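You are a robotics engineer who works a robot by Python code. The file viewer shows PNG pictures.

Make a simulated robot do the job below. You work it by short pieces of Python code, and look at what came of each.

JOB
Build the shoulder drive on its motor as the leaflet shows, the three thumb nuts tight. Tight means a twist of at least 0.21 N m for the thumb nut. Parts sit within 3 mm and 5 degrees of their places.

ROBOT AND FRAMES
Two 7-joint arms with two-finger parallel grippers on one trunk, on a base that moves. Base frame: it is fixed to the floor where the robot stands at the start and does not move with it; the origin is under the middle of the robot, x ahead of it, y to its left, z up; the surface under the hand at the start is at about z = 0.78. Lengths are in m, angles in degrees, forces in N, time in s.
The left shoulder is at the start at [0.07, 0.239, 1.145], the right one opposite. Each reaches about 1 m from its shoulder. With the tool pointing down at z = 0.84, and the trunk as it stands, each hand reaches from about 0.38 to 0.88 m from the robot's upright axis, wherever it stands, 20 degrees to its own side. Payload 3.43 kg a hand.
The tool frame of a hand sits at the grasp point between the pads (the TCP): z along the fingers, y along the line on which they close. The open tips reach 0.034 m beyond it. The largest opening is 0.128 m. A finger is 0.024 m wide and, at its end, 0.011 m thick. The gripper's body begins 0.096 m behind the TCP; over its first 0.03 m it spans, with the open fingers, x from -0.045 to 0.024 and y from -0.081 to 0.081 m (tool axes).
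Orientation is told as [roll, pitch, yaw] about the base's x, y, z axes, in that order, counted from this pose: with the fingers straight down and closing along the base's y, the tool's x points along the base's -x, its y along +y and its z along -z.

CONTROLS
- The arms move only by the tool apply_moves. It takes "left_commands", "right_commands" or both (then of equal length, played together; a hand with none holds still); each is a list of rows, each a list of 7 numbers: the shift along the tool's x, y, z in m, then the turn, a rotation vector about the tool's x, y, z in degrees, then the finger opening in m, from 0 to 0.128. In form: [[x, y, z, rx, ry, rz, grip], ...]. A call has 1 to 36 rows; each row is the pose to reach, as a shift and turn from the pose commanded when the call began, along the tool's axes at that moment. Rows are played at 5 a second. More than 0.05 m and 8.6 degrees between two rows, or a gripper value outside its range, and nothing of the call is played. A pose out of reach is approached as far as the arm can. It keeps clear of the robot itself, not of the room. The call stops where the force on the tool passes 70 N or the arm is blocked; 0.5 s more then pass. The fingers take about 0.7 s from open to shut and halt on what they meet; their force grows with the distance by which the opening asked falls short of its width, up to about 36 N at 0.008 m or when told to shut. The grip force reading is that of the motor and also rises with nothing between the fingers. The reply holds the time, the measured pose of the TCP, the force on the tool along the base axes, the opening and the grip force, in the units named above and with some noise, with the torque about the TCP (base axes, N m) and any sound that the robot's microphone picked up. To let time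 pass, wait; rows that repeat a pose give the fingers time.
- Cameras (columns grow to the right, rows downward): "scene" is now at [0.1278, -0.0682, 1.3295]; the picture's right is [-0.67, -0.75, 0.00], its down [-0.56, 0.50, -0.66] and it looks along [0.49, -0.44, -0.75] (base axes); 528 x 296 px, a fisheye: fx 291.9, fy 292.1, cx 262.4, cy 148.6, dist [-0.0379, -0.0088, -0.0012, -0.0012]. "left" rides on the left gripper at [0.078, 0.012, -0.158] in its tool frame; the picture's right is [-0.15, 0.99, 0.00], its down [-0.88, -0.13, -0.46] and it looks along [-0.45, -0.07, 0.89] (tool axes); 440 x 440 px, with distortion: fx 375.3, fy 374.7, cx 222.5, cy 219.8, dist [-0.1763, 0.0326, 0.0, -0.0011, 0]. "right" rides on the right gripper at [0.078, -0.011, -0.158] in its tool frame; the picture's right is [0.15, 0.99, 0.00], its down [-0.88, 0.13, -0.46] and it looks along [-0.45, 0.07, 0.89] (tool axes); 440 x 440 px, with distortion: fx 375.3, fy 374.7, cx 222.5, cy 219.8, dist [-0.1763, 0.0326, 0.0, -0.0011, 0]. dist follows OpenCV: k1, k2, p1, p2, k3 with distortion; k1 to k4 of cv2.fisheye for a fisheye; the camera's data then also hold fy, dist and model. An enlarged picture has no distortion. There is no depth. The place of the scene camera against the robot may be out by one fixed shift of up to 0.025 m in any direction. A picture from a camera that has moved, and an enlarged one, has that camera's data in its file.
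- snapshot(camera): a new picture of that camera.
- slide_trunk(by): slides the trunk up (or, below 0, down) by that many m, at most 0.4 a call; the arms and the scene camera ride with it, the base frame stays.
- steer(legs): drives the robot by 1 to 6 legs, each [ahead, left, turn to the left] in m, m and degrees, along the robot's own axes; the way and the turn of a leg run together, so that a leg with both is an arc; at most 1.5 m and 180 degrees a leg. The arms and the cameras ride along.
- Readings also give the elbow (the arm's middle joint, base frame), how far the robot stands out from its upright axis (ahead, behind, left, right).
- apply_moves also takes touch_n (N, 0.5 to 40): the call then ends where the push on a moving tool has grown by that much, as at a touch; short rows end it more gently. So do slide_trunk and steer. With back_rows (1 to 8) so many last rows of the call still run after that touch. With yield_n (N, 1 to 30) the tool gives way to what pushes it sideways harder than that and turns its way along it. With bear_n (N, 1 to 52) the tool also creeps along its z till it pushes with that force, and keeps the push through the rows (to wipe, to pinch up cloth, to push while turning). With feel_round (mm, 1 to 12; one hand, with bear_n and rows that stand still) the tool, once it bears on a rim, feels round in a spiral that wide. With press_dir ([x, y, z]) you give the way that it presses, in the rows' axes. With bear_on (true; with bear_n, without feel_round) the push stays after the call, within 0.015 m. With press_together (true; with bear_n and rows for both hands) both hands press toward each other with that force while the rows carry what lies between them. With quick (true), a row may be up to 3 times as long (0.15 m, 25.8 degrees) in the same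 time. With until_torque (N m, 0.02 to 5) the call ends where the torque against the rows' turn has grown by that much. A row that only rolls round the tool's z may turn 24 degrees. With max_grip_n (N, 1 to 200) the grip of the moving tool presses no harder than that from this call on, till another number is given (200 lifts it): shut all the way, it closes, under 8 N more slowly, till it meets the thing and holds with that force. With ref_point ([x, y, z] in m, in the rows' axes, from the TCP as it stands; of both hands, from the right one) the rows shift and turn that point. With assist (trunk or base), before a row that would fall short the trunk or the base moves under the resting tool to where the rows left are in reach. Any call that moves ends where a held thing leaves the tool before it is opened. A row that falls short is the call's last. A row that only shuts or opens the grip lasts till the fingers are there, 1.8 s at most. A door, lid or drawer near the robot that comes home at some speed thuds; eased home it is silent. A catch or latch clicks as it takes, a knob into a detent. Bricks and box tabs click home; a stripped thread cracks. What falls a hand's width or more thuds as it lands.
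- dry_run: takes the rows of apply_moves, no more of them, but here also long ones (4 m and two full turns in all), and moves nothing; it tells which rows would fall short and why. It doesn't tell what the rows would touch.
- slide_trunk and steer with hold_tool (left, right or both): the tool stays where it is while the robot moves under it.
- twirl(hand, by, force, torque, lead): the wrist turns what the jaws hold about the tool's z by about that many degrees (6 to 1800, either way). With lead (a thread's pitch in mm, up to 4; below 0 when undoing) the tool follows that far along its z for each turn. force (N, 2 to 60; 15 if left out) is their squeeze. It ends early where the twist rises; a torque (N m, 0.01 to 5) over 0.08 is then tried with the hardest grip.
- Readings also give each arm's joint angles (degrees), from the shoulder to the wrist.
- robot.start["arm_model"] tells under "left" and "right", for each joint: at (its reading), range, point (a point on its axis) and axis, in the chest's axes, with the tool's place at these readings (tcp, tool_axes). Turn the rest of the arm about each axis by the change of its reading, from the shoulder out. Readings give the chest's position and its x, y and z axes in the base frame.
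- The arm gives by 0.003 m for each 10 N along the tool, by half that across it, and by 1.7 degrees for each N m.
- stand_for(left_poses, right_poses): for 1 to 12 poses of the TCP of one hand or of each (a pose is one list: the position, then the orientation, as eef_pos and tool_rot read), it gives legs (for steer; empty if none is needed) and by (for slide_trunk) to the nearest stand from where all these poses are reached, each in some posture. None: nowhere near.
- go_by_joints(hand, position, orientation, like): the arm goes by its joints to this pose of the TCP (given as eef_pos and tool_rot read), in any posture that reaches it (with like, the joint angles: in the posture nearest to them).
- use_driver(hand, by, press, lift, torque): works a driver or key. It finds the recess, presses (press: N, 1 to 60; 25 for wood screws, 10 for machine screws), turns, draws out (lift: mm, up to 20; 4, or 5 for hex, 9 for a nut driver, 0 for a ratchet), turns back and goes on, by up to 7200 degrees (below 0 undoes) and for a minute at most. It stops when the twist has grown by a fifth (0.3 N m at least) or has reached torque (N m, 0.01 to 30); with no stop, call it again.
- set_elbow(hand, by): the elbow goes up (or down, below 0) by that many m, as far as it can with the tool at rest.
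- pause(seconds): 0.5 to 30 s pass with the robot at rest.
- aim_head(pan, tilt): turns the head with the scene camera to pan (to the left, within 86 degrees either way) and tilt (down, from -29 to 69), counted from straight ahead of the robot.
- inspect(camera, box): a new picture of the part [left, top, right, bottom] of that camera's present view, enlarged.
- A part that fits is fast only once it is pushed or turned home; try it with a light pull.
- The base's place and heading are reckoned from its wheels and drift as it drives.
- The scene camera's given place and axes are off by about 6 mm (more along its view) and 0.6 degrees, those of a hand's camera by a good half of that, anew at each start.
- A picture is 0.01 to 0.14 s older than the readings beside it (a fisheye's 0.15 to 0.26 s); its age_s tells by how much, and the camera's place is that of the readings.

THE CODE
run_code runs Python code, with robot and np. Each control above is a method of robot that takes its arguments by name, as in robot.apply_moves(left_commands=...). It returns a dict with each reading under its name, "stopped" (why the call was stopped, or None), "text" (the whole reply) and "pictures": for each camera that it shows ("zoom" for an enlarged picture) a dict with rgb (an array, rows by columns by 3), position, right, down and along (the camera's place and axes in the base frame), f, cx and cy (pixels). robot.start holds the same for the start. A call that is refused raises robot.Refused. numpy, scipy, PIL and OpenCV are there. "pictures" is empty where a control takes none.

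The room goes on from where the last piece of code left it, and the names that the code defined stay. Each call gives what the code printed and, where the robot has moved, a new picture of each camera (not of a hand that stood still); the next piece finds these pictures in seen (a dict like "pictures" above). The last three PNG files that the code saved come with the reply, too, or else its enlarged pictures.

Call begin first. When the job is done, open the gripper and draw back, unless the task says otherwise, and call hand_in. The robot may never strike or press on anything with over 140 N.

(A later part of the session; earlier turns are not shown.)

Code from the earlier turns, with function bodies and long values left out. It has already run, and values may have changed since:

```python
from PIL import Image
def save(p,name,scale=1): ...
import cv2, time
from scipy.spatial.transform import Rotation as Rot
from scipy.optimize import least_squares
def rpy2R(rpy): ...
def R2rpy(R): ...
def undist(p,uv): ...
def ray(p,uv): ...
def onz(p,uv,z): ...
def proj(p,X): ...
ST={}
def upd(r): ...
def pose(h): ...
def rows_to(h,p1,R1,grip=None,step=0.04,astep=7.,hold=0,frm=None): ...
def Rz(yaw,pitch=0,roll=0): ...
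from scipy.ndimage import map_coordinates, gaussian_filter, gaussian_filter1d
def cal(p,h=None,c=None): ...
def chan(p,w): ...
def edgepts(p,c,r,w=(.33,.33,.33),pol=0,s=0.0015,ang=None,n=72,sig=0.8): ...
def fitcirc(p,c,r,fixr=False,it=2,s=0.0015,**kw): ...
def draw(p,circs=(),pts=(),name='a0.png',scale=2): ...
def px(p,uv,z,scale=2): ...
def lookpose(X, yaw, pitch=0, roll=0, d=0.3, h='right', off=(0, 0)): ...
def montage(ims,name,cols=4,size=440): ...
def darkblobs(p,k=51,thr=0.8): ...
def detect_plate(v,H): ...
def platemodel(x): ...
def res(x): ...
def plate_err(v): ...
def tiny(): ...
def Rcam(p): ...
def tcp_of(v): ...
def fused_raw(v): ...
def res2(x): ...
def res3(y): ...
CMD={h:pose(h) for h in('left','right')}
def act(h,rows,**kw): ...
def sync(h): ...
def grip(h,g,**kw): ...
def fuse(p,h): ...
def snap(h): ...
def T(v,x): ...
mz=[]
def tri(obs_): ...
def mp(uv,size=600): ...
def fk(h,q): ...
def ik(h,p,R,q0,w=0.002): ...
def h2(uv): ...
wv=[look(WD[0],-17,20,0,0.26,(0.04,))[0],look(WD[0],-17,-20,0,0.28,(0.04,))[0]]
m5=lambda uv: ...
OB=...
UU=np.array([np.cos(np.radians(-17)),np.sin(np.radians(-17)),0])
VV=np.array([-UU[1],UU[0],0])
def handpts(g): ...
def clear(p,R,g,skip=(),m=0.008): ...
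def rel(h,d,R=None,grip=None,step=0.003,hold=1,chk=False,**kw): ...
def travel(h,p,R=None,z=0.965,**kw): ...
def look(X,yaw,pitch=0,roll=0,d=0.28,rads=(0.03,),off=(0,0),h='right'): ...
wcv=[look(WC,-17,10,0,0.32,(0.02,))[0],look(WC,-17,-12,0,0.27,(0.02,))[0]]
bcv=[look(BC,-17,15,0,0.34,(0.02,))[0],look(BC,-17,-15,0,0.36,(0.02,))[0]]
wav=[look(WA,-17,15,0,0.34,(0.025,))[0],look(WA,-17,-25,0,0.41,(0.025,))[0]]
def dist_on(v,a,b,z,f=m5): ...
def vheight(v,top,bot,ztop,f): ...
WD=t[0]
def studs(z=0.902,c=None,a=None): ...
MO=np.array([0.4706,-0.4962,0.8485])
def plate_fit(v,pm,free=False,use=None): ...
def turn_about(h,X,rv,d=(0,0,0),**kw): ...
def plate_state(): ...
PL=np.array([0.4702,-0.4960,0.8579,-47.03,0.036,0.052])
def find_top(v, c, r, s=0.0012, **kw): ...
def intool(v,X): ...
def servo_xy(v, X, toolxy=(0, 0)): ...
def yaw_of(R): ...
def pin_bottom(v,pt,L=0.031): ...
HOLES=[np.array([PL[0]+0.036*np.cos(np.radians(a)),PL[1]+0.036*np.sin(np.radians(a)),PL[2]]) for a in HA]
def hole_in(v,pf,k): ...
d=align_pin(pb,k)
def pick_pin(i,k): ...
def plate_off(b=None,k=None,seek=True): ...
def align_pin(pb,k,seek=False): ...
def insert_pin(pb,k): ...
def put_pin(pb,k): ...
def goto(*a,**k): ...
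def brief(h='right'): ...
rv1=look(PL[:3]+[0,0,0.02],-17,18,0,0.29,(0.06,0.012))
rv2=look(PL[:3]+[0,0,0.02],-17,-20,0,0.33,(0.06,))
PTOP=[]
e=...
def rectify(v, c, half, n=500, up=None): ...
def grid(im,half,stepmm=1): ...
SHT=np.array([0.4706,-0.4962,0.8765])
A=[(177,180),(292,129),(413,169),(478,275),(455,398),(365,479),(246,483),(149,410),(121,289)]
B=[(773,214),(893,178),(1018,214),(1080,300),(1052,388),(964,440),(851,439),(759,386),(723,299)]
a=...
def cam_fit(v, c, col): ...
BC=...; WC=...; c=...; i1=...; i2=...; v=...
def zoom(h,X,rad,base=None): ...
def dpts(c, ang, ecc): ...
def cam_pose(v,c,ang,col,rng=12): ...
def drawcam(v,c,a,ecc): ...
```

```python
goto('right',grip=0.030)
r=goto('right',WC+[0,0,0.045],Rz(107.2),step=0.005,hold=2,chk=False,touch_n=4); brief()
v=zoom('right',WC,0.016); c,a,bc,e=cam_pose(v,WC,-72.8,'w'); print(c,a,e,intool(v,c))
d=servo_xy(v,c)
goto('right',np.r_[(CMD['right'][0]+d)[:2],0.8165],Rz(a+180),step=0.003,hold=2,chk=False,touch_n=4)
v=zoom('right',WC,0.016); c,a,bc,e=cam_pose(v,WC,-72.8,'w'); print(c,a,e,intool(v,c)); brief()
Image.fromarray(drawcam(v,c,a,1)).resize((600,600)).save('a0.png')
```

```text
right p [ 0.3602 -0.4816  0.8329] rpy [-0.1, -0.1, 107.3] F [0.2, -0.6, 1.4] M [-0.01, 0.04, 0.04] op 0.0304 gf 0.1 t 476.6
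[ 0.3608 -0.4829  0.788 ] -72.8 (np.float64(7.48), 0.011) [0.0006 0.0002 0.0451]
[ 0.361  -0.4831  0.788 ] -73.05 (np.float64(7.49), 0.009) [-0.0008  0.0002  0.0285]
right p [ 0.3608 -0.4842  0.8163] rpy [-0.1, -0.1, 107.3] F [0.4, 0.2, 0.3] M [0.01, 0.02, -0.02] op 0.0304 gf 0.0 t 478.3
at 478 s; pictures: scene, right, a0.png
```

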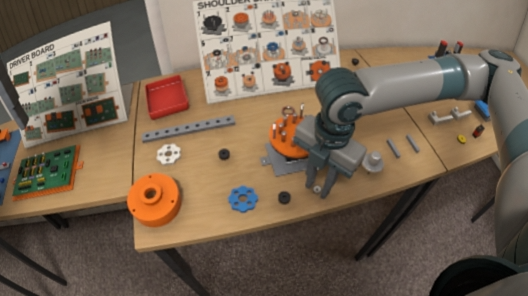

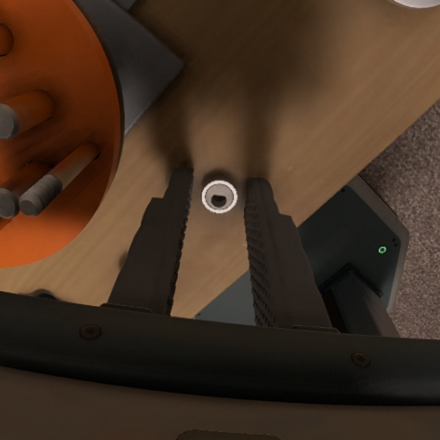

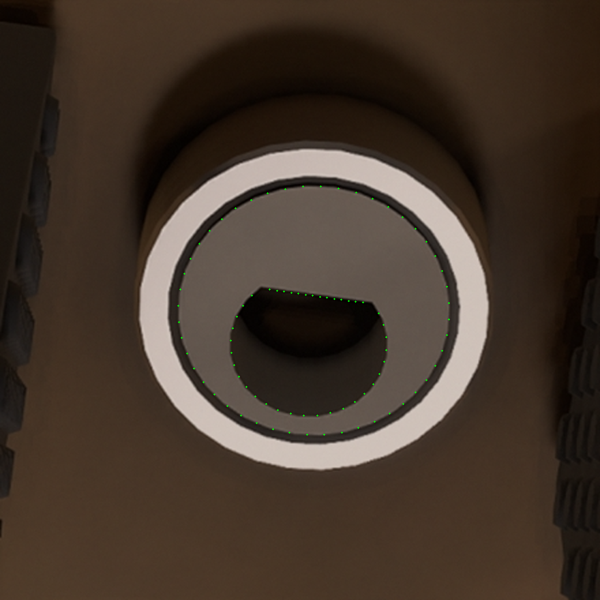

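```python
rel('right',[0,0,-0.001]); grip('right',0.0); brief()
v=zoom('right',WC,0.016); c,a,bc,e=cam_pose(v,WC,-72.8,'w'); ct=intool(v,c); print(a,e,ct)
rel('right',[0,0,0.02],step=0.004); rel('right',[0,0,0.13],step=0.02); del OB['wcam']
def held_cam(ct,col,da=180):
    b=snap('right'); v=zoom('right',T(b,ct),0.016,b); y=yaw_of(v['tcp'][1])
    c,a,bc,e=cam_pose(v,T(v,ct),y-da,col); print('cam in tool',(intool(v,c)*1000).round(2),'bore',(intool(v,bc)*1000).round(2),'da',round(y-a,2),e)
    return v,intool(v,c),intool(v,bc),y-a
v,ct,bt,da=held_cam(ct,'w')
ZS=0.9035
def motor_loc(b=None,show=False):
    b=b or snap('right'); D=[];ims=[];ob=[]
    for s in studs(ZS,MO,-47.03):
        u=proj(b,s); ts=intool(b,s)
        if not(20<u[0]<420 and 20<u[1]<290): continue
        v=zoom('right',s,0.01,b); c,r,e=find_top(v,s,0.002,0.0022)
        ims.append(draw(v,[(c,r)],[s],None,1))
        if e<0.06 and abs(r-0.002)<0.00012: D.append(c-s); ob.append((v,proj(v,c),s))
    if len(ob)>=2:
        o=least_squares(lambda x:np.r_[np.concatenate([proj(v,s+x/1000)-u for v,u,s in ob]),x[2]*0.6],np.zeros(3)); off=o.x/1000
    elif ob: off=D[0]
    else: off=np.zeros(3)
    if show: montage(ims,'a1.png',3,300)
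    return b,off,len(ob)
R=Rz(-107.03+da); tg=MO-R@np.r_[bt[:2],0]
travel('right',[tg[0],tg[1],0.965],R)
goto('right',[tg[0],tg[1],0.94],R,step=0.006,hold=2,chk=False); brief()
b,off,n=motor_loc(show=True); print(off*1000,n)
v=zoom('right',SHT,0.016,b)
Image.fromarray(draw(v,[(SHT+off,0.003)],[SHT+off],None)).resize((600,600)).save('a0.png')
```

```text
right p [ 0.3605 -0.4841  0.8161] rpy [-0.1, -0.1, 107.3] F [0.5, -0.6, -0.1] M [0.02, -0.01, 0.04] op 0.0187 gf 35.7 t 479.8
-73.05 (np.float64(7.51), 0.009) [-0.0006  0.0002  0.0277]
cam in tool [-0.65  0.   27.74] bore [-2.65  0.   27.75] da 180.0 (np.float64(7.51), 0.008)
right p [ 0.4693 -0.4984  0.9395] rpy [-0.1, 0.3, 73.0] F [0.1, 0.0, -0.3] M [-0.04, -0.03, -0.01] op 0.0187 gf 36.2 t 486.5
[ 0.7537 -0.731   0.7216] 3
at 487 s; pictures: scene, right, a1.png, a0.png
```

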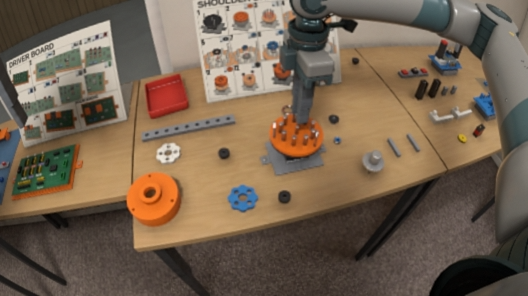

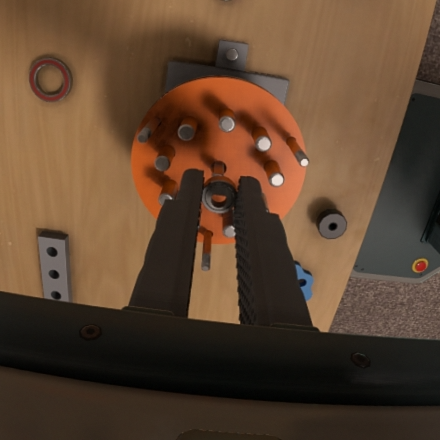

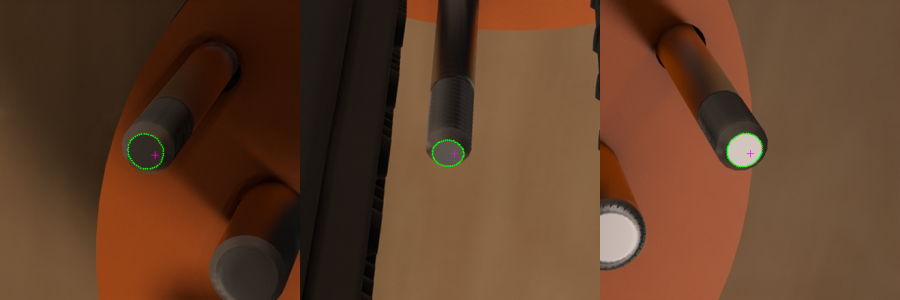

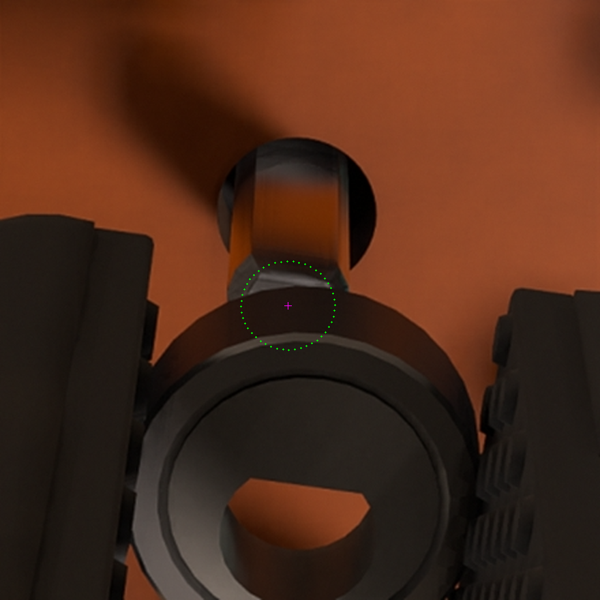

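```python
def servo(tp,target,tol=0.00035,n=6,ztol=0.0008,verbose=True,**kw):
    for it in range(n):
        b,off,k=motor_loc(); d=np.array(target)+off-T(b,tp)
        if verbose: print('  n',k,'err',(d*1000).round(2),'off',(off*1000).round(1))
        if np.linalg.norm(d[:2])<tol and abs(d[2])<ztol: break
        if it==n-1: break
        g=1 if np.linalg.norm(d)>0.003 else 0.8
        r=rel('right',d*g,step=0.003,hold=2,**kw)
        if r['stopped']: break
    return b,off,d
bb=bt+[0,0,0.008]
b,off,d=servo(bb,np.r_[MO[:2],0.8785],touch_n=4)
v=zoom('right',SHT,0.014,b)
Image.fromarray(draw(v,[(SHT+off,0.003)],[SHT+off],None)).resize((600,600)).save('a0.png'); brief()
```

```text
n 3 err [  0.67  -0.84 -24.85] off [ 0.8 -0.7  0.7]
  n 2 err [-0.44  0.42  0.11] off [ 0.5 -0.1  0.8]
  n 2 err [-0.45 -0.03  0.21] off [ 0.3 -0.3  1. ]
  n 2 err [-0.15  0.12  0.09] off [ 0.3 -0.2  1. ]
right p [ 0.4699 -0.4988  0.915 ] rpy [-0.1, 0.3, 73.0] F [0.0, 0.0, -0.6] M [0.02, 0.0, 0.02] op 0.0187 gf 36.2 t 490.5
at 491 s; pictures: scene, right, a0.png
```

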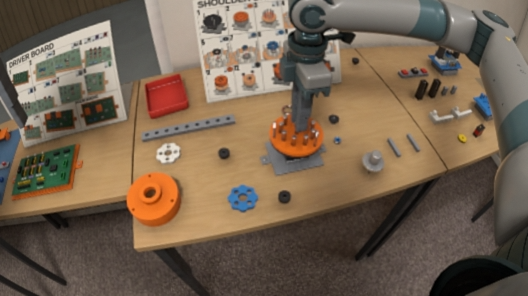

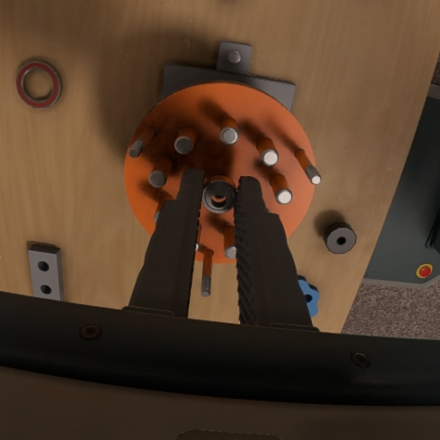

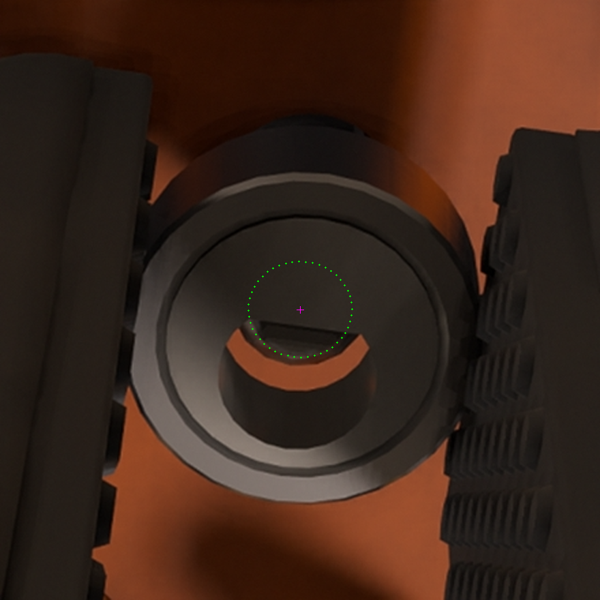

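```python
r=rel('right',[0,0,-0.024],step=0.001,touch_n=4,hold=1); upd(robot.pause(seconds=0.5)); brief(); print(ST['right_mean force'])
b,off,k=motor_loc(); print('cam bottom',T(b,bb)-off,k)
v=zoom('right',T(b,ct),0.016,b); save(v,'a0.png',1.3)
```

```text
STOP: stopped in row 26 (right hand): the force on the tool changed by
right p [ 0.4695 -0.4988  0.8928] rpy [-0.2, 0.2, 73.0] F [0.8, 1.0, 0.5] M [0.02, -0.02, -0.01] op 0.0187 gf 36.5 t 496.8
[0.86, 0.58, -0.19]
cam bottom [ 0.4705 -0.496   0.857 ] 2
at 497 s; pictures: scene, right, a0.png
```

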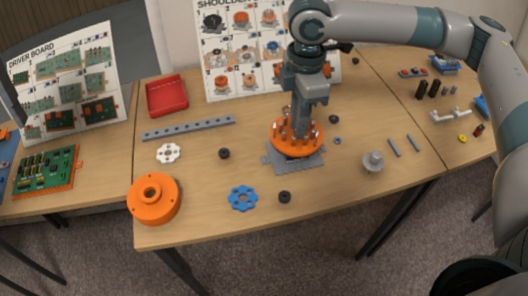

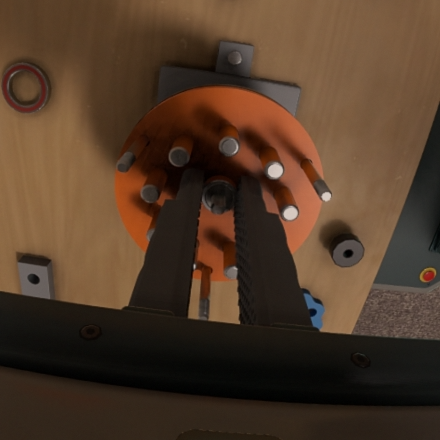

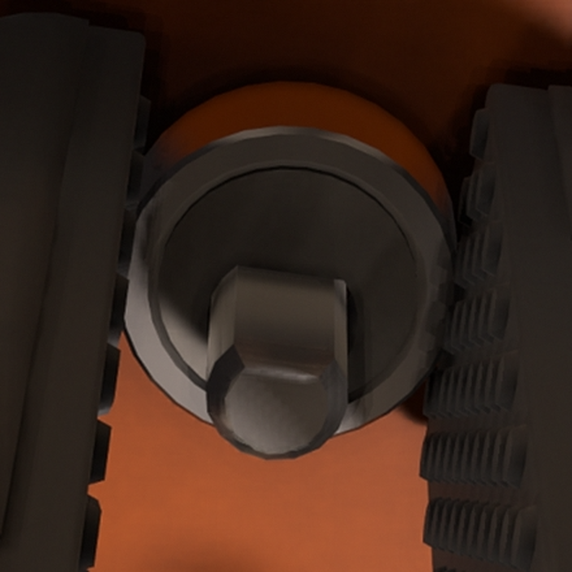

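```python
grip('right',0.0245); rel('right',[0,0,0.07],step=0.008,touch_n=5)
goto('right',grip=0.08,hold=2)
b,off,k=motor_loc(); CC=MO+0.002*np.array([np.cos(np.radians(-107.03)),np.sin(np.radians(-107.03)),0]); CC[2]=0.8655
v=zoom('right',CC,0.016,b); c,a,bc,e=cam_pose(v,CC+off,-107,'w'); print(c-off-CC,a,e); i1=drawcam(v,c,a,1)
def disc_model(c,a): return np.array([c]+[np.array(c)+0.0195*np.array([np.cos(np.radians(a+90*i)),np.sin(np.radians(a+90*i)),0]) for i in range(4)])
def disc_fit(v,c,a,col,free=False,s=0.002,fixz=False):
    w=(0,0,1); H=disc_model(c,a); ob=[];idx=[];rs=[]
    for i,X in enumerate(H):
        r0=0.0103 if i==0 else 0.0053
        c2,r,e=fitcirc(v,X,r0,w=w,pol=1,s=s,it=3); rs.append((round(r*1000,2),round(e,2)))
        if e<0.1 and abs(r-r0)<0.0003: ob.append(proj(v,c2)); idx.append(i)
    def model(x):
        Hm=disc_model(x[:3]/1000,x[3])
        if free: Hm=Hm[0]+(Hm-Hm[0])@Rot.from_rotvec([x[4],x[5],0],degrees=True).as_matrix().T
        return Hm
    o=least_squares(lambda x:np.r_[(proj(v,model(x)[idx])-np.array(ob)).ravel(),(x[2]-c[2]*1000)*(100 if fixz else 0)],np.r_[np.array(c)*1000,a,[0,0] if free else []])
    return np.r_[o.x[:3]/1000,o.x[3:]],len(idx),np.sqrt(np.mean(o.fun**2)).round(2),[tuple(map(float,r)) for r in rs]
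WD[2]=0.788; h=onz(wv[0],mp((334,167)),0.788)-onz(wv[0],mp((264,448)),0.788); a0=np.degrees(np.arctan2(h[1],h[0]))
f=disc_fit(wv[0],onz(wv[0],mp((299,308)),0.788),a0,'w'); print(f); WD=f[0][:3]; WA0=f[0][3]
th=np.arange(0,360,1.5); E,st=edgepts(wv[0],WD,0.0307,w=(0,0,1),pol=-1,s=0.0035,ang=th+WA0)
rr=np.linalg.norm(E-WD[:2],axis=1); aa=np.degrees(np.arctan2(*(E-WD[:2]).T[::-1]))-WA0
Am=np.stack([np.cos(np.radians(8*n*aa)) for n in range(4)]+[np.sin(np.radians(8*aa))],1); PROF=np.linalg.lstsq(Am,rr,rcond=None)[0]; print(PROF*1000,np.std(Am@PROF-rr)*1000)
def outline(c,a,col,n=720):
    t=np.linspace(0,360,n,endpoint=False); r=sum(PROF[k]*np.cos(np.radians(8*k*(t+(22.5 if col=='b' else 0)))) for k in range(4))
    return np.array(c)+np.stack([r*np.cos(np.radians(t+a)),r*np.sin(np.radians(t+a)),0*t],1)
for da in(-3,-2,-1,0,1,2,3):
    O=outline(CC,-17.03+da,'w'); print(da,[round(float(np.linalg.norm(O[:,:2]-(Hh-PL[:3]+MO)[:2],axis=1).min()*1000-5),2) for Hh in HOLES])
O=outline([0,0,0],0,'w'); print('width',2*O[:,0].max(),O[O[:,0].argmax()])
Image.fromarray(i1).resize((500,500)).save('a0.png')
```

```text
[-0.0002 -0.0001  0.    ] -106.0 (np.float64(7.48), 0.012)
(array([  0.6321,  -0.2318,   0.7872, 156.8388]), 5, np.float64(0.02), [(10.28, 0.02), (5.32, 0.02), (5.3, 0.02), (5.32, 0.02), (5.32, 0.02)])
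[30.5618 -2.0207 -0.1483  0.0524  0.0017] 0.023104559924176087
-3 [1.41, 1.21, 0.85, 0.51, 0.1, -0.15, -0.22, 0.07, 1.04]
-2 [1.14, 0.98, 0.75, 0.52, 0.24, 0.09, 0.04, 0.29, 0.97]
-1 [0.88, 0.77, 0.66, 0.55, 0.4, 0.35, 0.31, 0.47, 0.78]
0 [0.61, 0.58, 0.6, 0.6, 0.58, 0.61, 0.55, 0.55, 0.55]
1 [0.35, 0.4, 0.55, 0.66, 0.77, 0.88, 0.78, 0.47, 0.31]
2 [0.09, 0.24, 0.52, 0.75, 0.98, 1.14, 0.97, 0.29, 0.04]
3 [-0.15, 0.1, 0.51, 0.85, 1.21, 1.41, 1.04, 0.07, -0.22]
width 0.06131027960161584 [0.0307 0.0091 0.    ]
at 502 s; pictures: scene, right, a0.png
```

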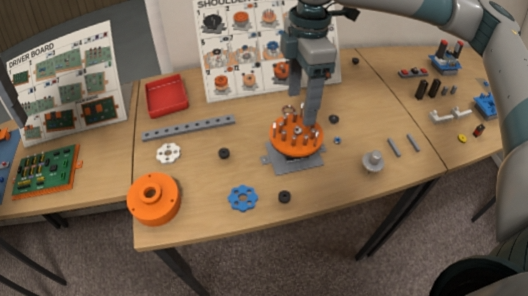

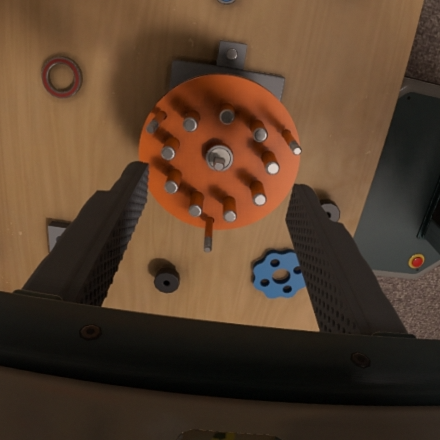

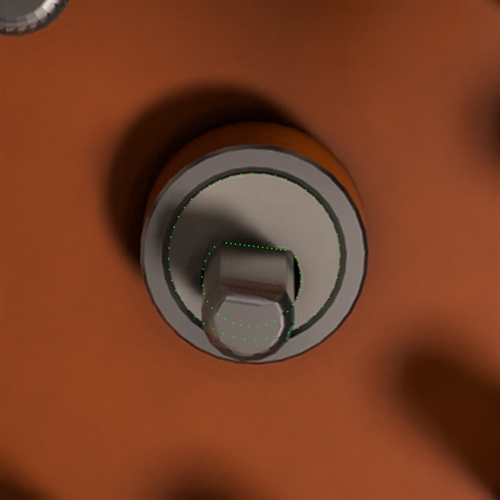

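```python
def pick_disc(D,a0,yaw,col,name,depth=0.0042):
    D=np.r_[D[:2],0.788]
    travel('right',D+[0,0,0.045],Rz(yaw),grip=0.074,hold=2,skip=[name])
    v=zoom('right',D,0.035); f=disc_fit(v,D,a0,col); print(f[:3]); D2=f[0][:3]; yaw=yaw+f[0][3]-a0
    d=servo_xy(v,D2)
    goto('right',np.r_[(CMD['right'][0]+d)[:2],0.820],Rz(yaw),step=0.004,hold=1,chk=False)
    r=rel('right',[0,0,-0.010],step=0.001,touch_n=3); brief()
    v=zoom('right',D,0.035); f=disc_fit(v,D,a0,col); t0=intool(v,f[0][:3]); print('at touch',t0*1000)
    d=servo_xy(v,f[0][:3])
    rel('right',[d[0],d[1],0.008-depth],step=0.002,hold=2)
    for it in range(3):
        v=zoom('right',D,0.035); f=disc_fit(v,D,a0,col); t=intool(v,f[0][:3]); print('in tool',t*1000)
        dz=(0.008-depth)-(t[2]-t0[2])
        if abs(dz)<0.0004 and abs(t[1])<0.001 and abs(t[0])<0.001: break
        d=servo_xy(v,f[0][:3]); rel('right',[d[0]*.8,d[1]*.8,dz*.8],hold=2)
    grip('right',0.05); brief()
    rel('right',[0,0,0.015],step=0.003,hold=2); OB.pop(name,None)
    return held_disc(t,col,f[0][3]-yaw_of(v['tcp'][1])),t0
def held_disc(t,col,da):
    b=snap('right'); v=zoom('right',T(b,t),0.035,b); y=yaw_of(v['tcp'][1])
    f=disc_fit(v,T(v,t),y+da,col,free=True); t=intool(v,f[0][:3]); print('held',(t*1000).round(2),'da',round(f[0][3]-y,2),'tilt',f[0][4:].round(2),f[1:3])
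    return t,f[0][3]-y,v
(dt,dda,v),t0=pick_disc(WD,WA0,WA0-180,'w','wdisc'); brief()
save(v,'a0.png',1.3)
```

```text
(array([  0.6315,  -0.2316,   0.7888, 156.9483]), 5, np.float64(0.01))
STOP: stopped in row 11 (right hand): the force on the tool changed by
right p [ 0.6319 -0.2323  0.814 ] rpy [-0.1, 0.3, -23.1] F [-0.9, -0.6, 0.9] M [0.0, 0.06, -0.04] op 0.0735 gf 0.0 t 511.5
at touch [ 0.3963  0.4071 26.0601]
in tool [ 0.7509  0.3538 29.6096]
right p [ 0.6314 -0.2319  0.8173] rpy [-0.1, -0.2, -23.2] F [0.6, -0.5, -0.1] M [0.04, 0.03, 0.0] op 0.0598 gf 36.0 t 513.2
held [ 0.78 -0.06 29.54] da 180.08 tilt [-0.16 -0.32] (5, np.float64(0.02))
right p [ 0.6321 -0.2313  0.8325] rpy [-0.1, -0.2, -23.2] F [0.1, 0.5, -0.4] M [0.0, 0.02, 0.02] op 0.0598 gf 36.3 t 514.9
at 515 s; pictures: scene, right, a0.png
```

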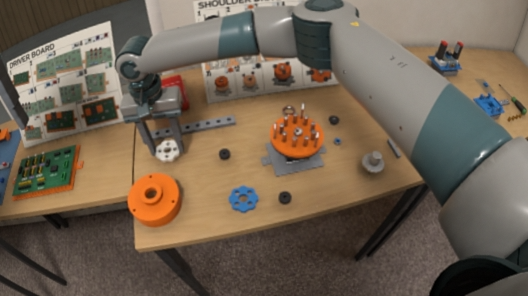

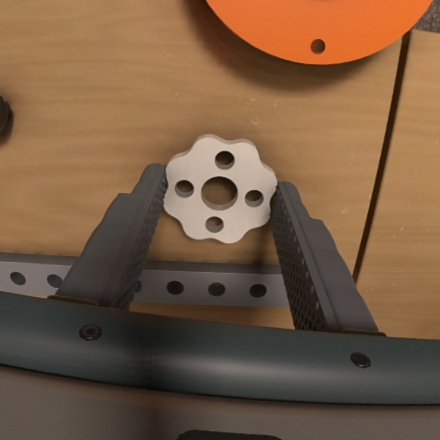

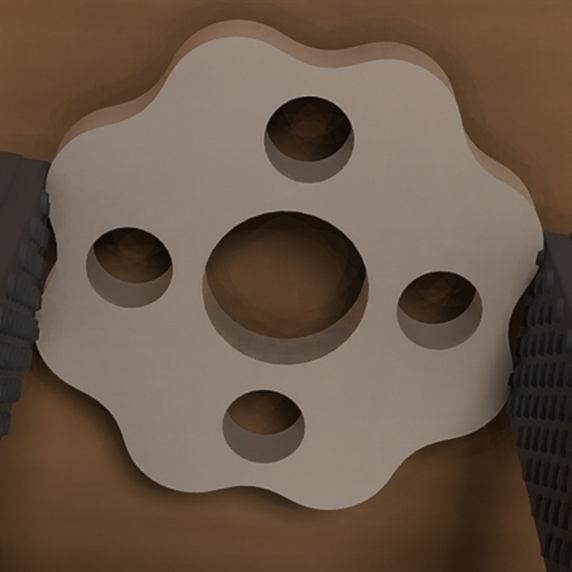

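```python
R=Rz(72.97-(dda-180)); tg=CC-R@np.r_[dt[:2],0]
travel('right',[tg[0],tg[1],0.965],R,step=0.03)
goto('right',[tg[0],tg[1],0.935],R,step=0.006,hold=2,chk=False)
dt,dda,v=held_disc(dt,'w',dda); db=dt+[0,0,0.008]
b,off,d=servo(db,np.r_[CC[:2],0.8845],touch_n=4); brief()
v=zoom('right',T(b,dt),0.05,b); save(v,'a0.png',1.5)
```

```text
held [ 0.77  0.1  29.57] da 180.08 tilt [ 0.17 -0.02] (5, np.float64(0.01))
  n 3 err [  0.1    0.9  -11.63] off [ 0.2 -0.1  0.9]
  n 3 err [ 0.37 -1.22 -0.39] off [-0.  -0.7  0.9]
  n 3 err [-0.11 -0.17  0.87] off [ 0.3 -0.3  1.1]
  n 3 err [ 0.2   0.01 -0.36] off [ 0.6 -0.7  0.8]
right p [ 0.4705 -0.4985  0.9234] rpy [-0.1, 0.0, 72.9] F [-0.1, 0.3, -0.2] M [0.0, 0.0, -0.01] op 0.06 gf 36.0 t 524.2
at 524 s; pictures: scene, right, a0.png
```

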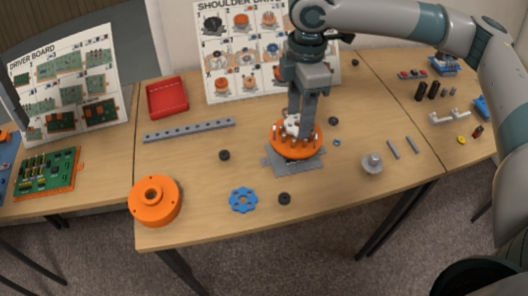

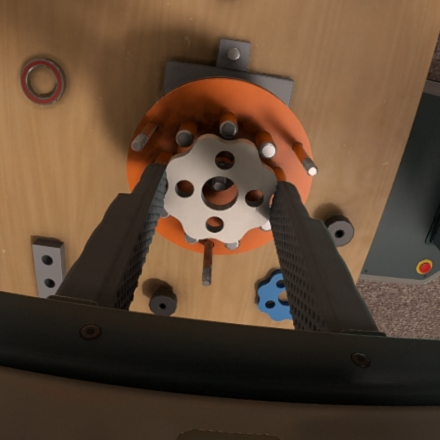

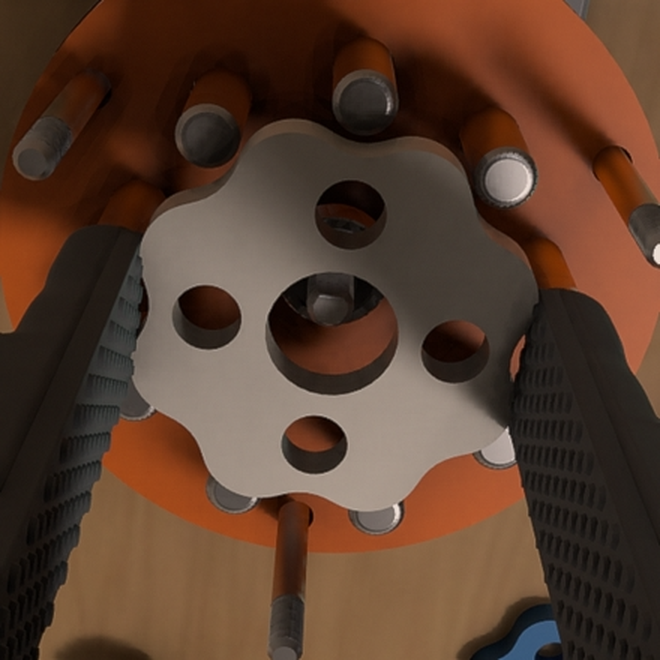

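```python
r=rel('right',[0,0,-0.009],step=0.0007,touch_n=3,hold=1); upd(robot.pause(seconds=0.5)); brief(); print(ST['right_mean force'])
dt,dda,v=held_disc(dt,'w',dda); db=dt+[0,0,0.008]
b,off,k=motor_loc(); print('disc bottom - target',(T(b,db)-off-np.r_[CC[:2],0.883])*1000,k,'yaw',yaw_of(b['tcp'][1])+dda)
v=zoom('right',T(b,dt),0.05,b); save(v,'a0.png',1.5)
```

```text
STOP: stopped in row 11 (right hand): the force on the tool changed by
right p [ 0.4712 -0.4993  0.9181] rpy [0.0, 0.0, 72.9] F [-1.2, 0.5, -0.1] M [-0.02, -0.03, 0.02] op 0.06 gf 36.0 t 527.5
[-0.07, 0.06, -0.23]
held [ 0.79  0.08 29.53] da 180.06 tilt [ 0.03 -0.11] (5, np.float64(0.04))
disc bottom - target [ 0.0806 -1.2095 -2.9457] 2 yaw 252.79778372991166
at 528 s; pictures: scene, right, a0.png
```

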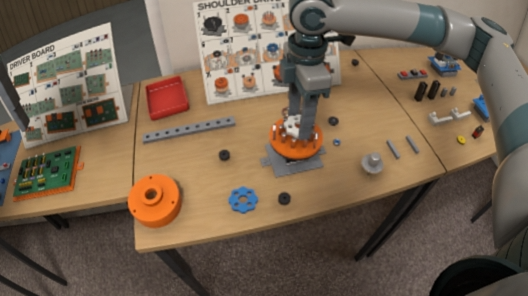

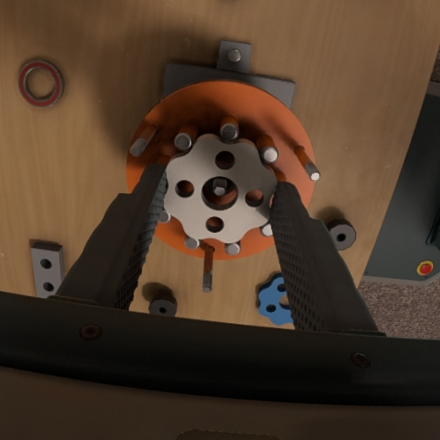

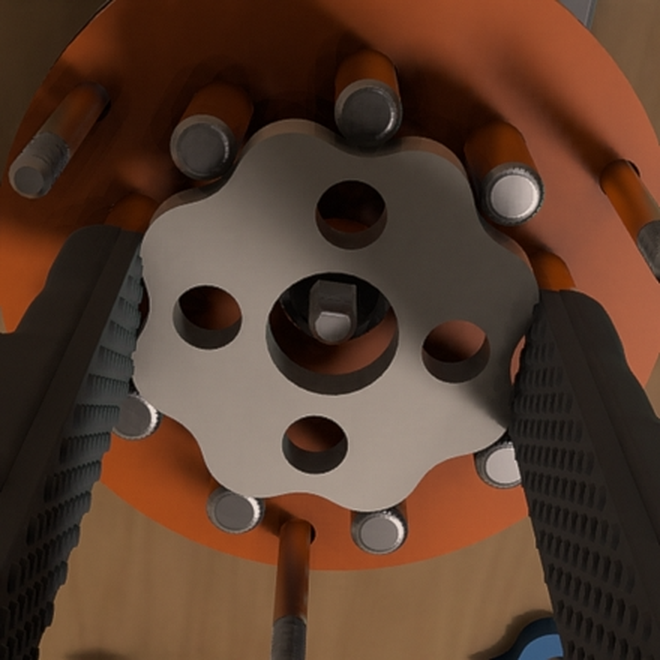

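```python
b,off,d=servo(db,np.r_[CC[:2],0.8808],tol=0.00025,ztol=0.0007,n=8); brief()
if np.linalg.norm(d[:2])<0.0004:
    r=grip('right',0.067); print([l for l in r['text'].split('\n') if 'sound' in l.lower() or 'hear' in l.lower()])
    upd(robot.pause(seconds=0.5)); rel('right',[0,0,0.03],step=0.006,hold=2)
b,off,k=motor_loc(); v=zoom('right',CC,0.05,b); save(v,'a0.png',1.5)
print(disc_fit(v,np.r_[CC[:2],0.865]+off,-17,'w'),off)
```

```text
n 2 err [-0.08  1.21  0.75] off [ 0.9 -1.   0.5]
  n 3 err [-0.4   0.06  0.61] off [ 0.2 -0.8  0.5]
  n 3 err [-0.23 -0.19 -0.57] off [-0.  -0.6  0.5]
  n 3 err [0.03 0.02 0.16] off [ 0.6 -1.2  0.7]
right p [ 0.4707 -0.4985  0.919 ] rpy [-0.1, 0.0, 72.9] F [-0.2, 0.3, 0.1] M [-0.02, 0.04, -0.01] op 0.0599 gf 36.4 t 529.6
[]
(array([  0.4703,  -0.4994,   0.8664, -17.8261]), 5, np.float64(0.02), [(10.36, 0.03), (5.34, 0.02), (5.33, 0.02), (5.33, 0.03), (5.34, 0.02)]) [ 0.0003 -0.0009  0.001 ]
at 533 s; pictures: scene, right, a0.png
```

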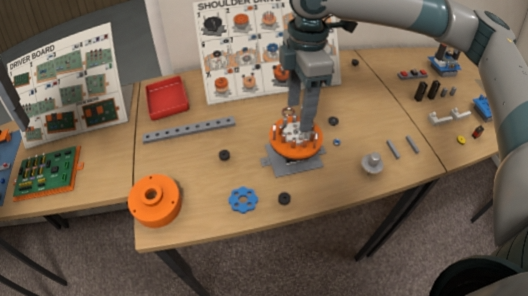

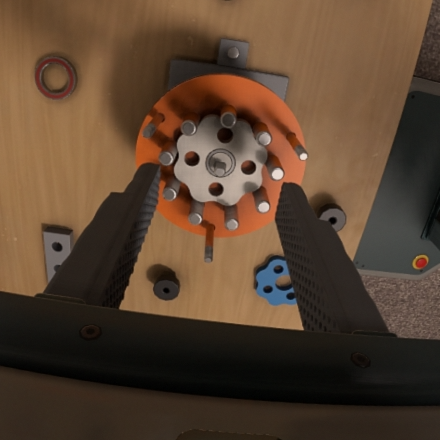

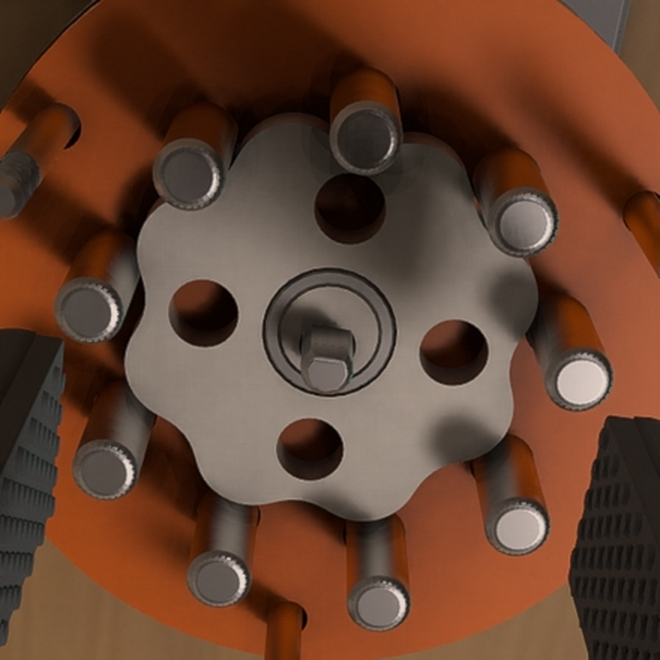

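```python
WA=np.array([0.5066,-0.6534,0.7925])
travel('right',WA+[0,0,0.047],Rz(73),grip=0.044,hold=2,skip=['washer'])
v=zoom('right',WA,0.02); c,r,e=fitcirc(v,WA,0.015,w=(1,0,0),pol=1,s=0.002,it=3,ang=np.arange(-20,170,4)); print(c,r,e)
c2,r2,e2=fitcirc(v,WA,0.0052,pol=0,s=0.0012,it=3); print(c2,r2,e2)
i1=draw(v,[(c,r),(c2,r2)],[],None)
# height from the two viewing directions
c3,r3,e3=fitcirc(wav[1],WA,0.015,w=(1,0,0),pol=1,s=0.002,it=3,ang=np.arange(-100,66,4)); print(tri([(v,proj(v,c)),(wav[1],proj(wav[1],c3))]))
Image.fromarray(i1).resize((600,600)).save('a0.png')
```

```text
[ 0.506  -0.6532  0.7925] 0.014962080442467449 0.01887608563437993
[ 0.5061 -0.653   0.7925] 0.005284406803710225 0.011100070787595402
(array([ 0.5061, -0.6532,  0.7928]), array([0.1, 0.1]))
at 536 s; pictures: scene, right, a0.png
```

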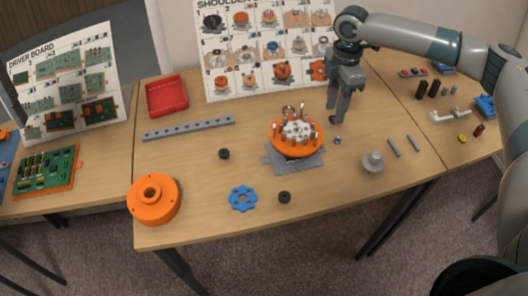

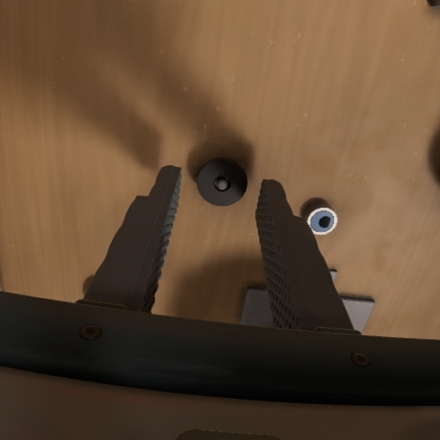

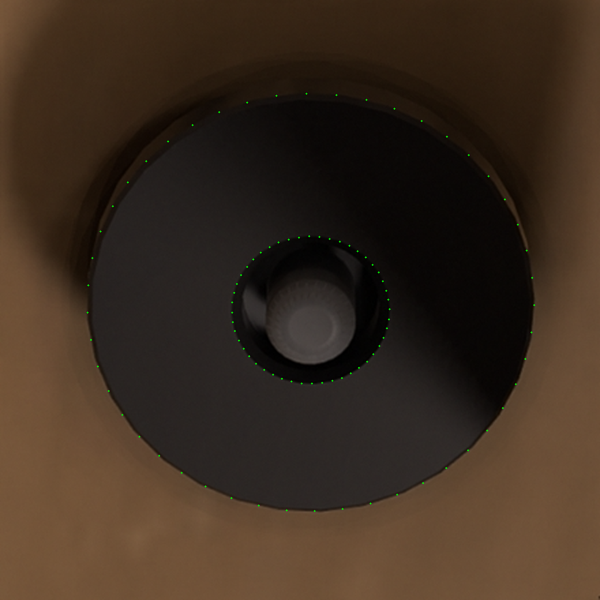

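```python
WA=np.r_[c2[:2],0.793]; d=servo_xy(v,WA)
goto('right',np.r_[(CMD['right'][0]+d)[:2],0.8225],Rz(73),step=0.004,hold=2,chk=False)
def washer_in(X):
    v=zoom('right',X,0.02); c2,r2,e2=fitcirc(v,X,0.00528,pol=0,s=0.0012,it=3); print('washer',(intool(v,c2)*1000).round(2),round(r2*1000,2),round(e2,2)); return v,c2
v,c2=washer_in(WA); d=servo_xy(v,c2)
if np.linalg.norm(d)>0.0007: rel('right',d*0.8,hold=2); v,c2=washer_in(WA)
grip('right',0.02); brief(); v,c2=washer_in(WA); wt=intool(v,c2)
rel('right',[0,0,0.015],step=0.003,hold=1); OB['washer']=(0.506,-0.653,0.01,0.797)
b=snap('right'); v,c2=washer_in(T(b,wt)); wt=intool(v,c2); i1=draw(v,[(c2,0.00528),(c2,0.015)],[],None)
R=Rz(73); tg=MO-R@np.r_[wt[:2],0]
travel('right',[tg[0],tg[1],0.965],R,step=0.03)
goto('right',[tg[0],tg[1],0.93],R,step=0.006,hold=2,chk=False)
wb=wt+[0,0,0.003]
b,off,d=servo(wb,np.r_[MO[:2],0.8860],touch_n=3); brief()
v=zoom('right',T(b,wt),0.04,b); montage([i1,v],'a0.png',2,550)
```

```text
washer [-0.45 -0.38 29.38] 5.3 0.01
right p [ 0.5052 -0.6544  0.8218] rpy [0.1, -0.1, 73.4] F [-0.1, 0.4, 0.2] M [-0.01, -0.02, 0.0] op 0.0287 gf 32.2 t 538.7
washer [-0.7  -0.23 29.08] 5.08 0.11
washer [-0.88  0.06 29.07] 5.06 0.11
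  n 3 err [  0.07  -0.46 -11.56] off [-0.  -0.8  0. ]
  n 3 err [ 0.16 -0.77 -0.17] off [ 0.5 -0.3 -0.3]
  n 3 err [-0.04 -0.31 -0.07] off [ 0.4 -0.2 -0.3]
right p [ 0.4707 -0.4963  0.9176] rpy [-0.3, -0.2, 72.9] F [-0.3, -0.2, 0.4] M [0.02, 0.0, -0.01] op 0.0287 gf 32.3 t 548.4
at 548 s; pictures: scene, right, a0.png
```

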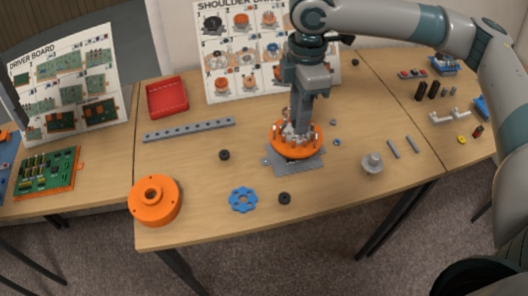

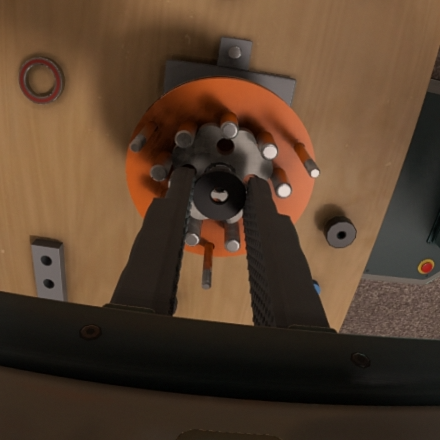

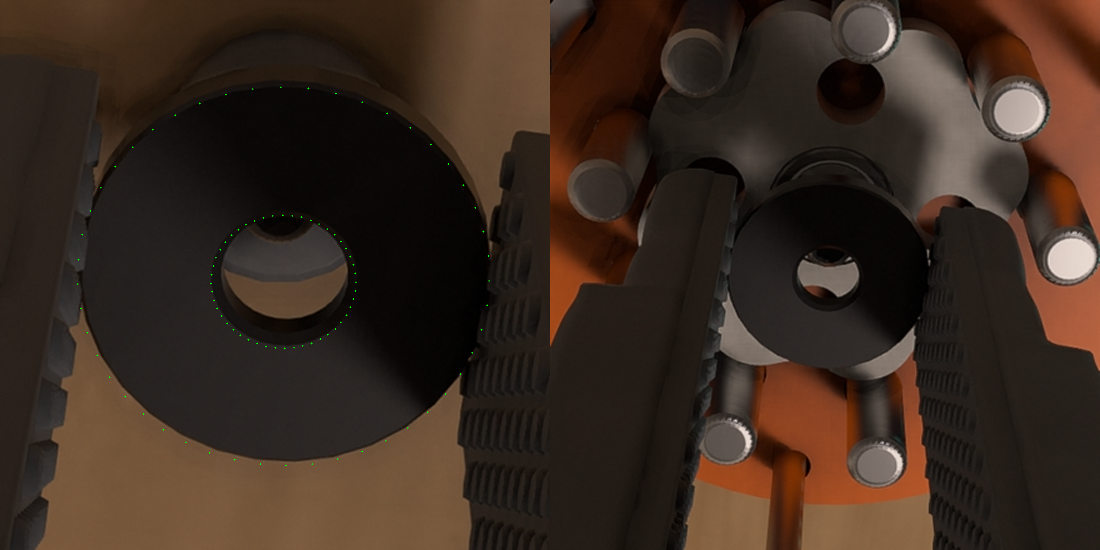

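```python
wt=np.array([-0.0005,0.0,0.0291]); wb=wt+[0,0,0.003]
b,off,d=servo(wb,np.r_[MO[:2],0.879],touch_n=3,tol=0.0004); brief()
r=rel('right',[0,0,-0.014],step=0.001,touch_n=3,hold=1); upd(robot.pause(seconds=0.5)); brief(); print(ST['right_mean force'])
b,off,k=motor_loc(); print('washer bottom',T(b,wb)-off,k)
v=zoom('right',T(b,wt),0.04,b); save(v,'a0.png',1.4)
```

```text
n 3 err [ 0.02  0.07 -7.04] off [ 0.4 -0.2 -0.3]
  n 2 err [ 0.51  0.51 -0.62] off [ 0.6 -0.4  0.2]
  n 2 err [ 0.32 -0.26  0.16] off [ 0.3 -0.5  0.2]
  n 2 err [-0.39 -0.09 -0.26] off [ 0.6 -0.8 -0.4]
right p [ 0.4714 -0.4971  0.9111] rpy [-0.3, -0.2, 72.9] F [0.3, -0.1, 0.4] M [-0.01, -0.01, -0.01] op 0.0287 gf 32.2 t 551.2
STOP: stopped in row 16 (right hand): the force on the tool changed by
right p [ 0.4693 -0.4967  0.8993] rpy [-0.4, -0.3, 72.9] F [0.4, -0.2, 0.2] M [0.01, -0.02, 0.0] op 0.0287 gf 31.7 t 555.3
[-0.08, 0.38, 0.14]
washer bottom [ 0.4705 -0.4962  0.8676] 2
at 555 s; pictures: scene, right, a0.png
```

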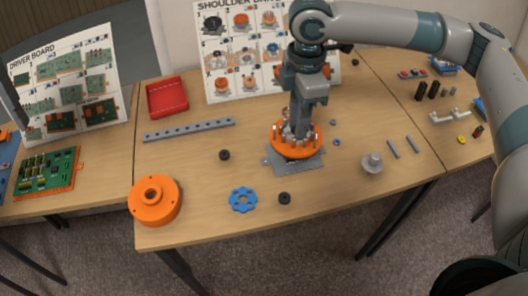

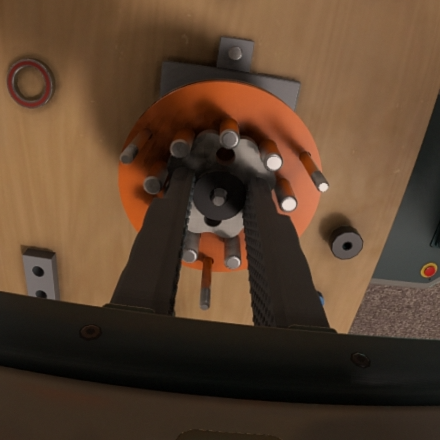

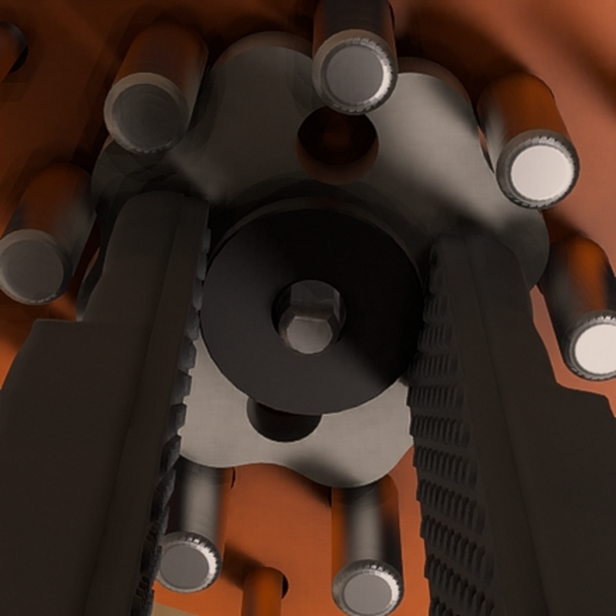

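```python
rel('right',[0,0,0.0007]); grip('right',0.0325); brief()
r=rel('right',[0,0,0.025],step=0.002,touch_n=3); rel('right',[0,0,0.02],step=0.008,hold=2)
goto('right',grip=0.06,hold=1)
b,off,k=motor_loc(); v=zoom('right',np.r_[MO[:2],0.87],0.045,b); i1=draw(v,[(np.r_[MO[:2],0.8685]+off,0.015)],[],None)
travel('right',BC+[0,0,0.045],Rz(-19.3),grip=0.030,hold=2,skip=['bcam']); brief()
v=zoom('right',BC,0.016); c,a,bc,e=cam_pose(v,BC,160.7,'b'); print(c,a,e,intool(v,c))
d=servo_xy(v,c)
goto('right',np.r_[(CMD['right'][0]+d)[:2],0.8155],Rz(a-180),step=0.003,hold=2,chk=False,touch_n=4)
v=zoom('right',BC,0.016); c,a,bc,e=cam_pose(v,BC,160.7,'b'); print(c,a,e,intool(v,c)); brief()
montage([i1,drawcam(v,c,a,-1)],'a0.png',2,550)
```

```text
right p [ 0.4711 -0.497   0.8996] rpy [-0.1, -0.3, 72.9] F [0.9, -0.9, -0.3] M [0.01, 0.0, -0.03] op 0.0329 gf 0.2 t 556.5
Traceback (most recent call last):
  File "code68", line 4, in <module>
    goto('right',grip=0.06,hold=1)
    ~~~~^^^^^^^^^^^^^^^^^^^^^^^^^^
  File "code50", line 27, in goto
    with contextlib.redirect_stdout(buf): r=_goto(*a,**k)
                                            ~~~~~^^^^^^^^
  File "code28", line 33, in goto
    if c: raise RuntimeError(f'path near {c} at {p0+Rr@np.array(L[:3])}')
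          ^^^^^^^^^^^^^^^^^^^^^^^^^^^^^^^^^^^^^^^^^^^^^^^^^^^^^^^^^^^^^^^
RuntimeError: path near motor at [ 0.4698 -0.497   0.9452]
at 561 s; pictures: scene, right
```

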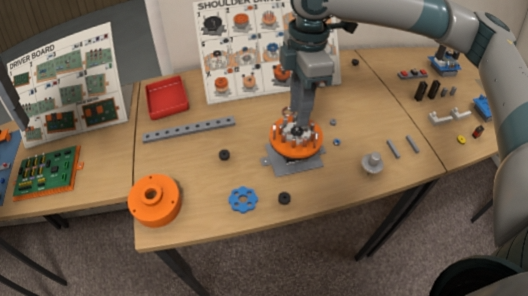

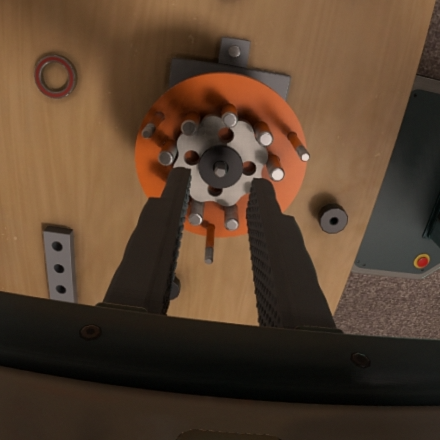

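```python
b,off,k=motor_loc(); v=zoom('right',np.r_[MO[:2],0.87],0.03,b); i1=draw(v,[(np.r_[MO[:2],0.8685]+off,0.015)],[],None)
OB['mbase']=(0.4706,-0.4963,0.082,0.79)
travel('right',BC+[0,0,0.045],Rz(-19.3),grip=0.029,hold=2,skip=['bcam']); brief()
v=zoom('right',BC,0.016); c,a,bc,e=cam_pose(v,BC,160.7,'b'); print(c,a,e,intool(v,c))
d=servo_xy(v,c)
goto('right',np.r_[(CMD['right'][0]+d)[:2],0.8155],Rz(a-180),step=0.003,hold=2,chk=False,touch_n=4)
v=zoom('right',BC,0.016); c,a,bc,e=cam_pose(v,BC,160.7,'b'); print(c,a,e,intool(v,c)); brief()
montage([i1,drawcam(v,c,a,-1)],'a0.png',2,550)
```

```text
right p [ 0.4487 -0.616   0.8331] rpy [0.2, -0.1, -19.5] F [0.2, 0.6, 0.3] M [0.01, 0.0, -0.02] op 0.0288 gf 0.0 t 566.4
[ 0.446  -0.6155  0.788 ] 166.2 (np.float64(7.73), 0.075) [ 0.0021 -0.0003  0.045 ]
[ 0.4463 -0.6156  0.788 ] 166.95 (np.float64(7.74), 0.06) [-0.0005  0.0008  0.0275]
right p [ 0.4455 -0.6166  0.8154] rpy [0.0, -0.1, -13.9] F [-0.1, 0.4, -0.4] M [-0.02, -0.03, -0.02] op 0.0288 gf 0.0 t 568.5
at 568 s; pictures: scene, right, a0.png
```

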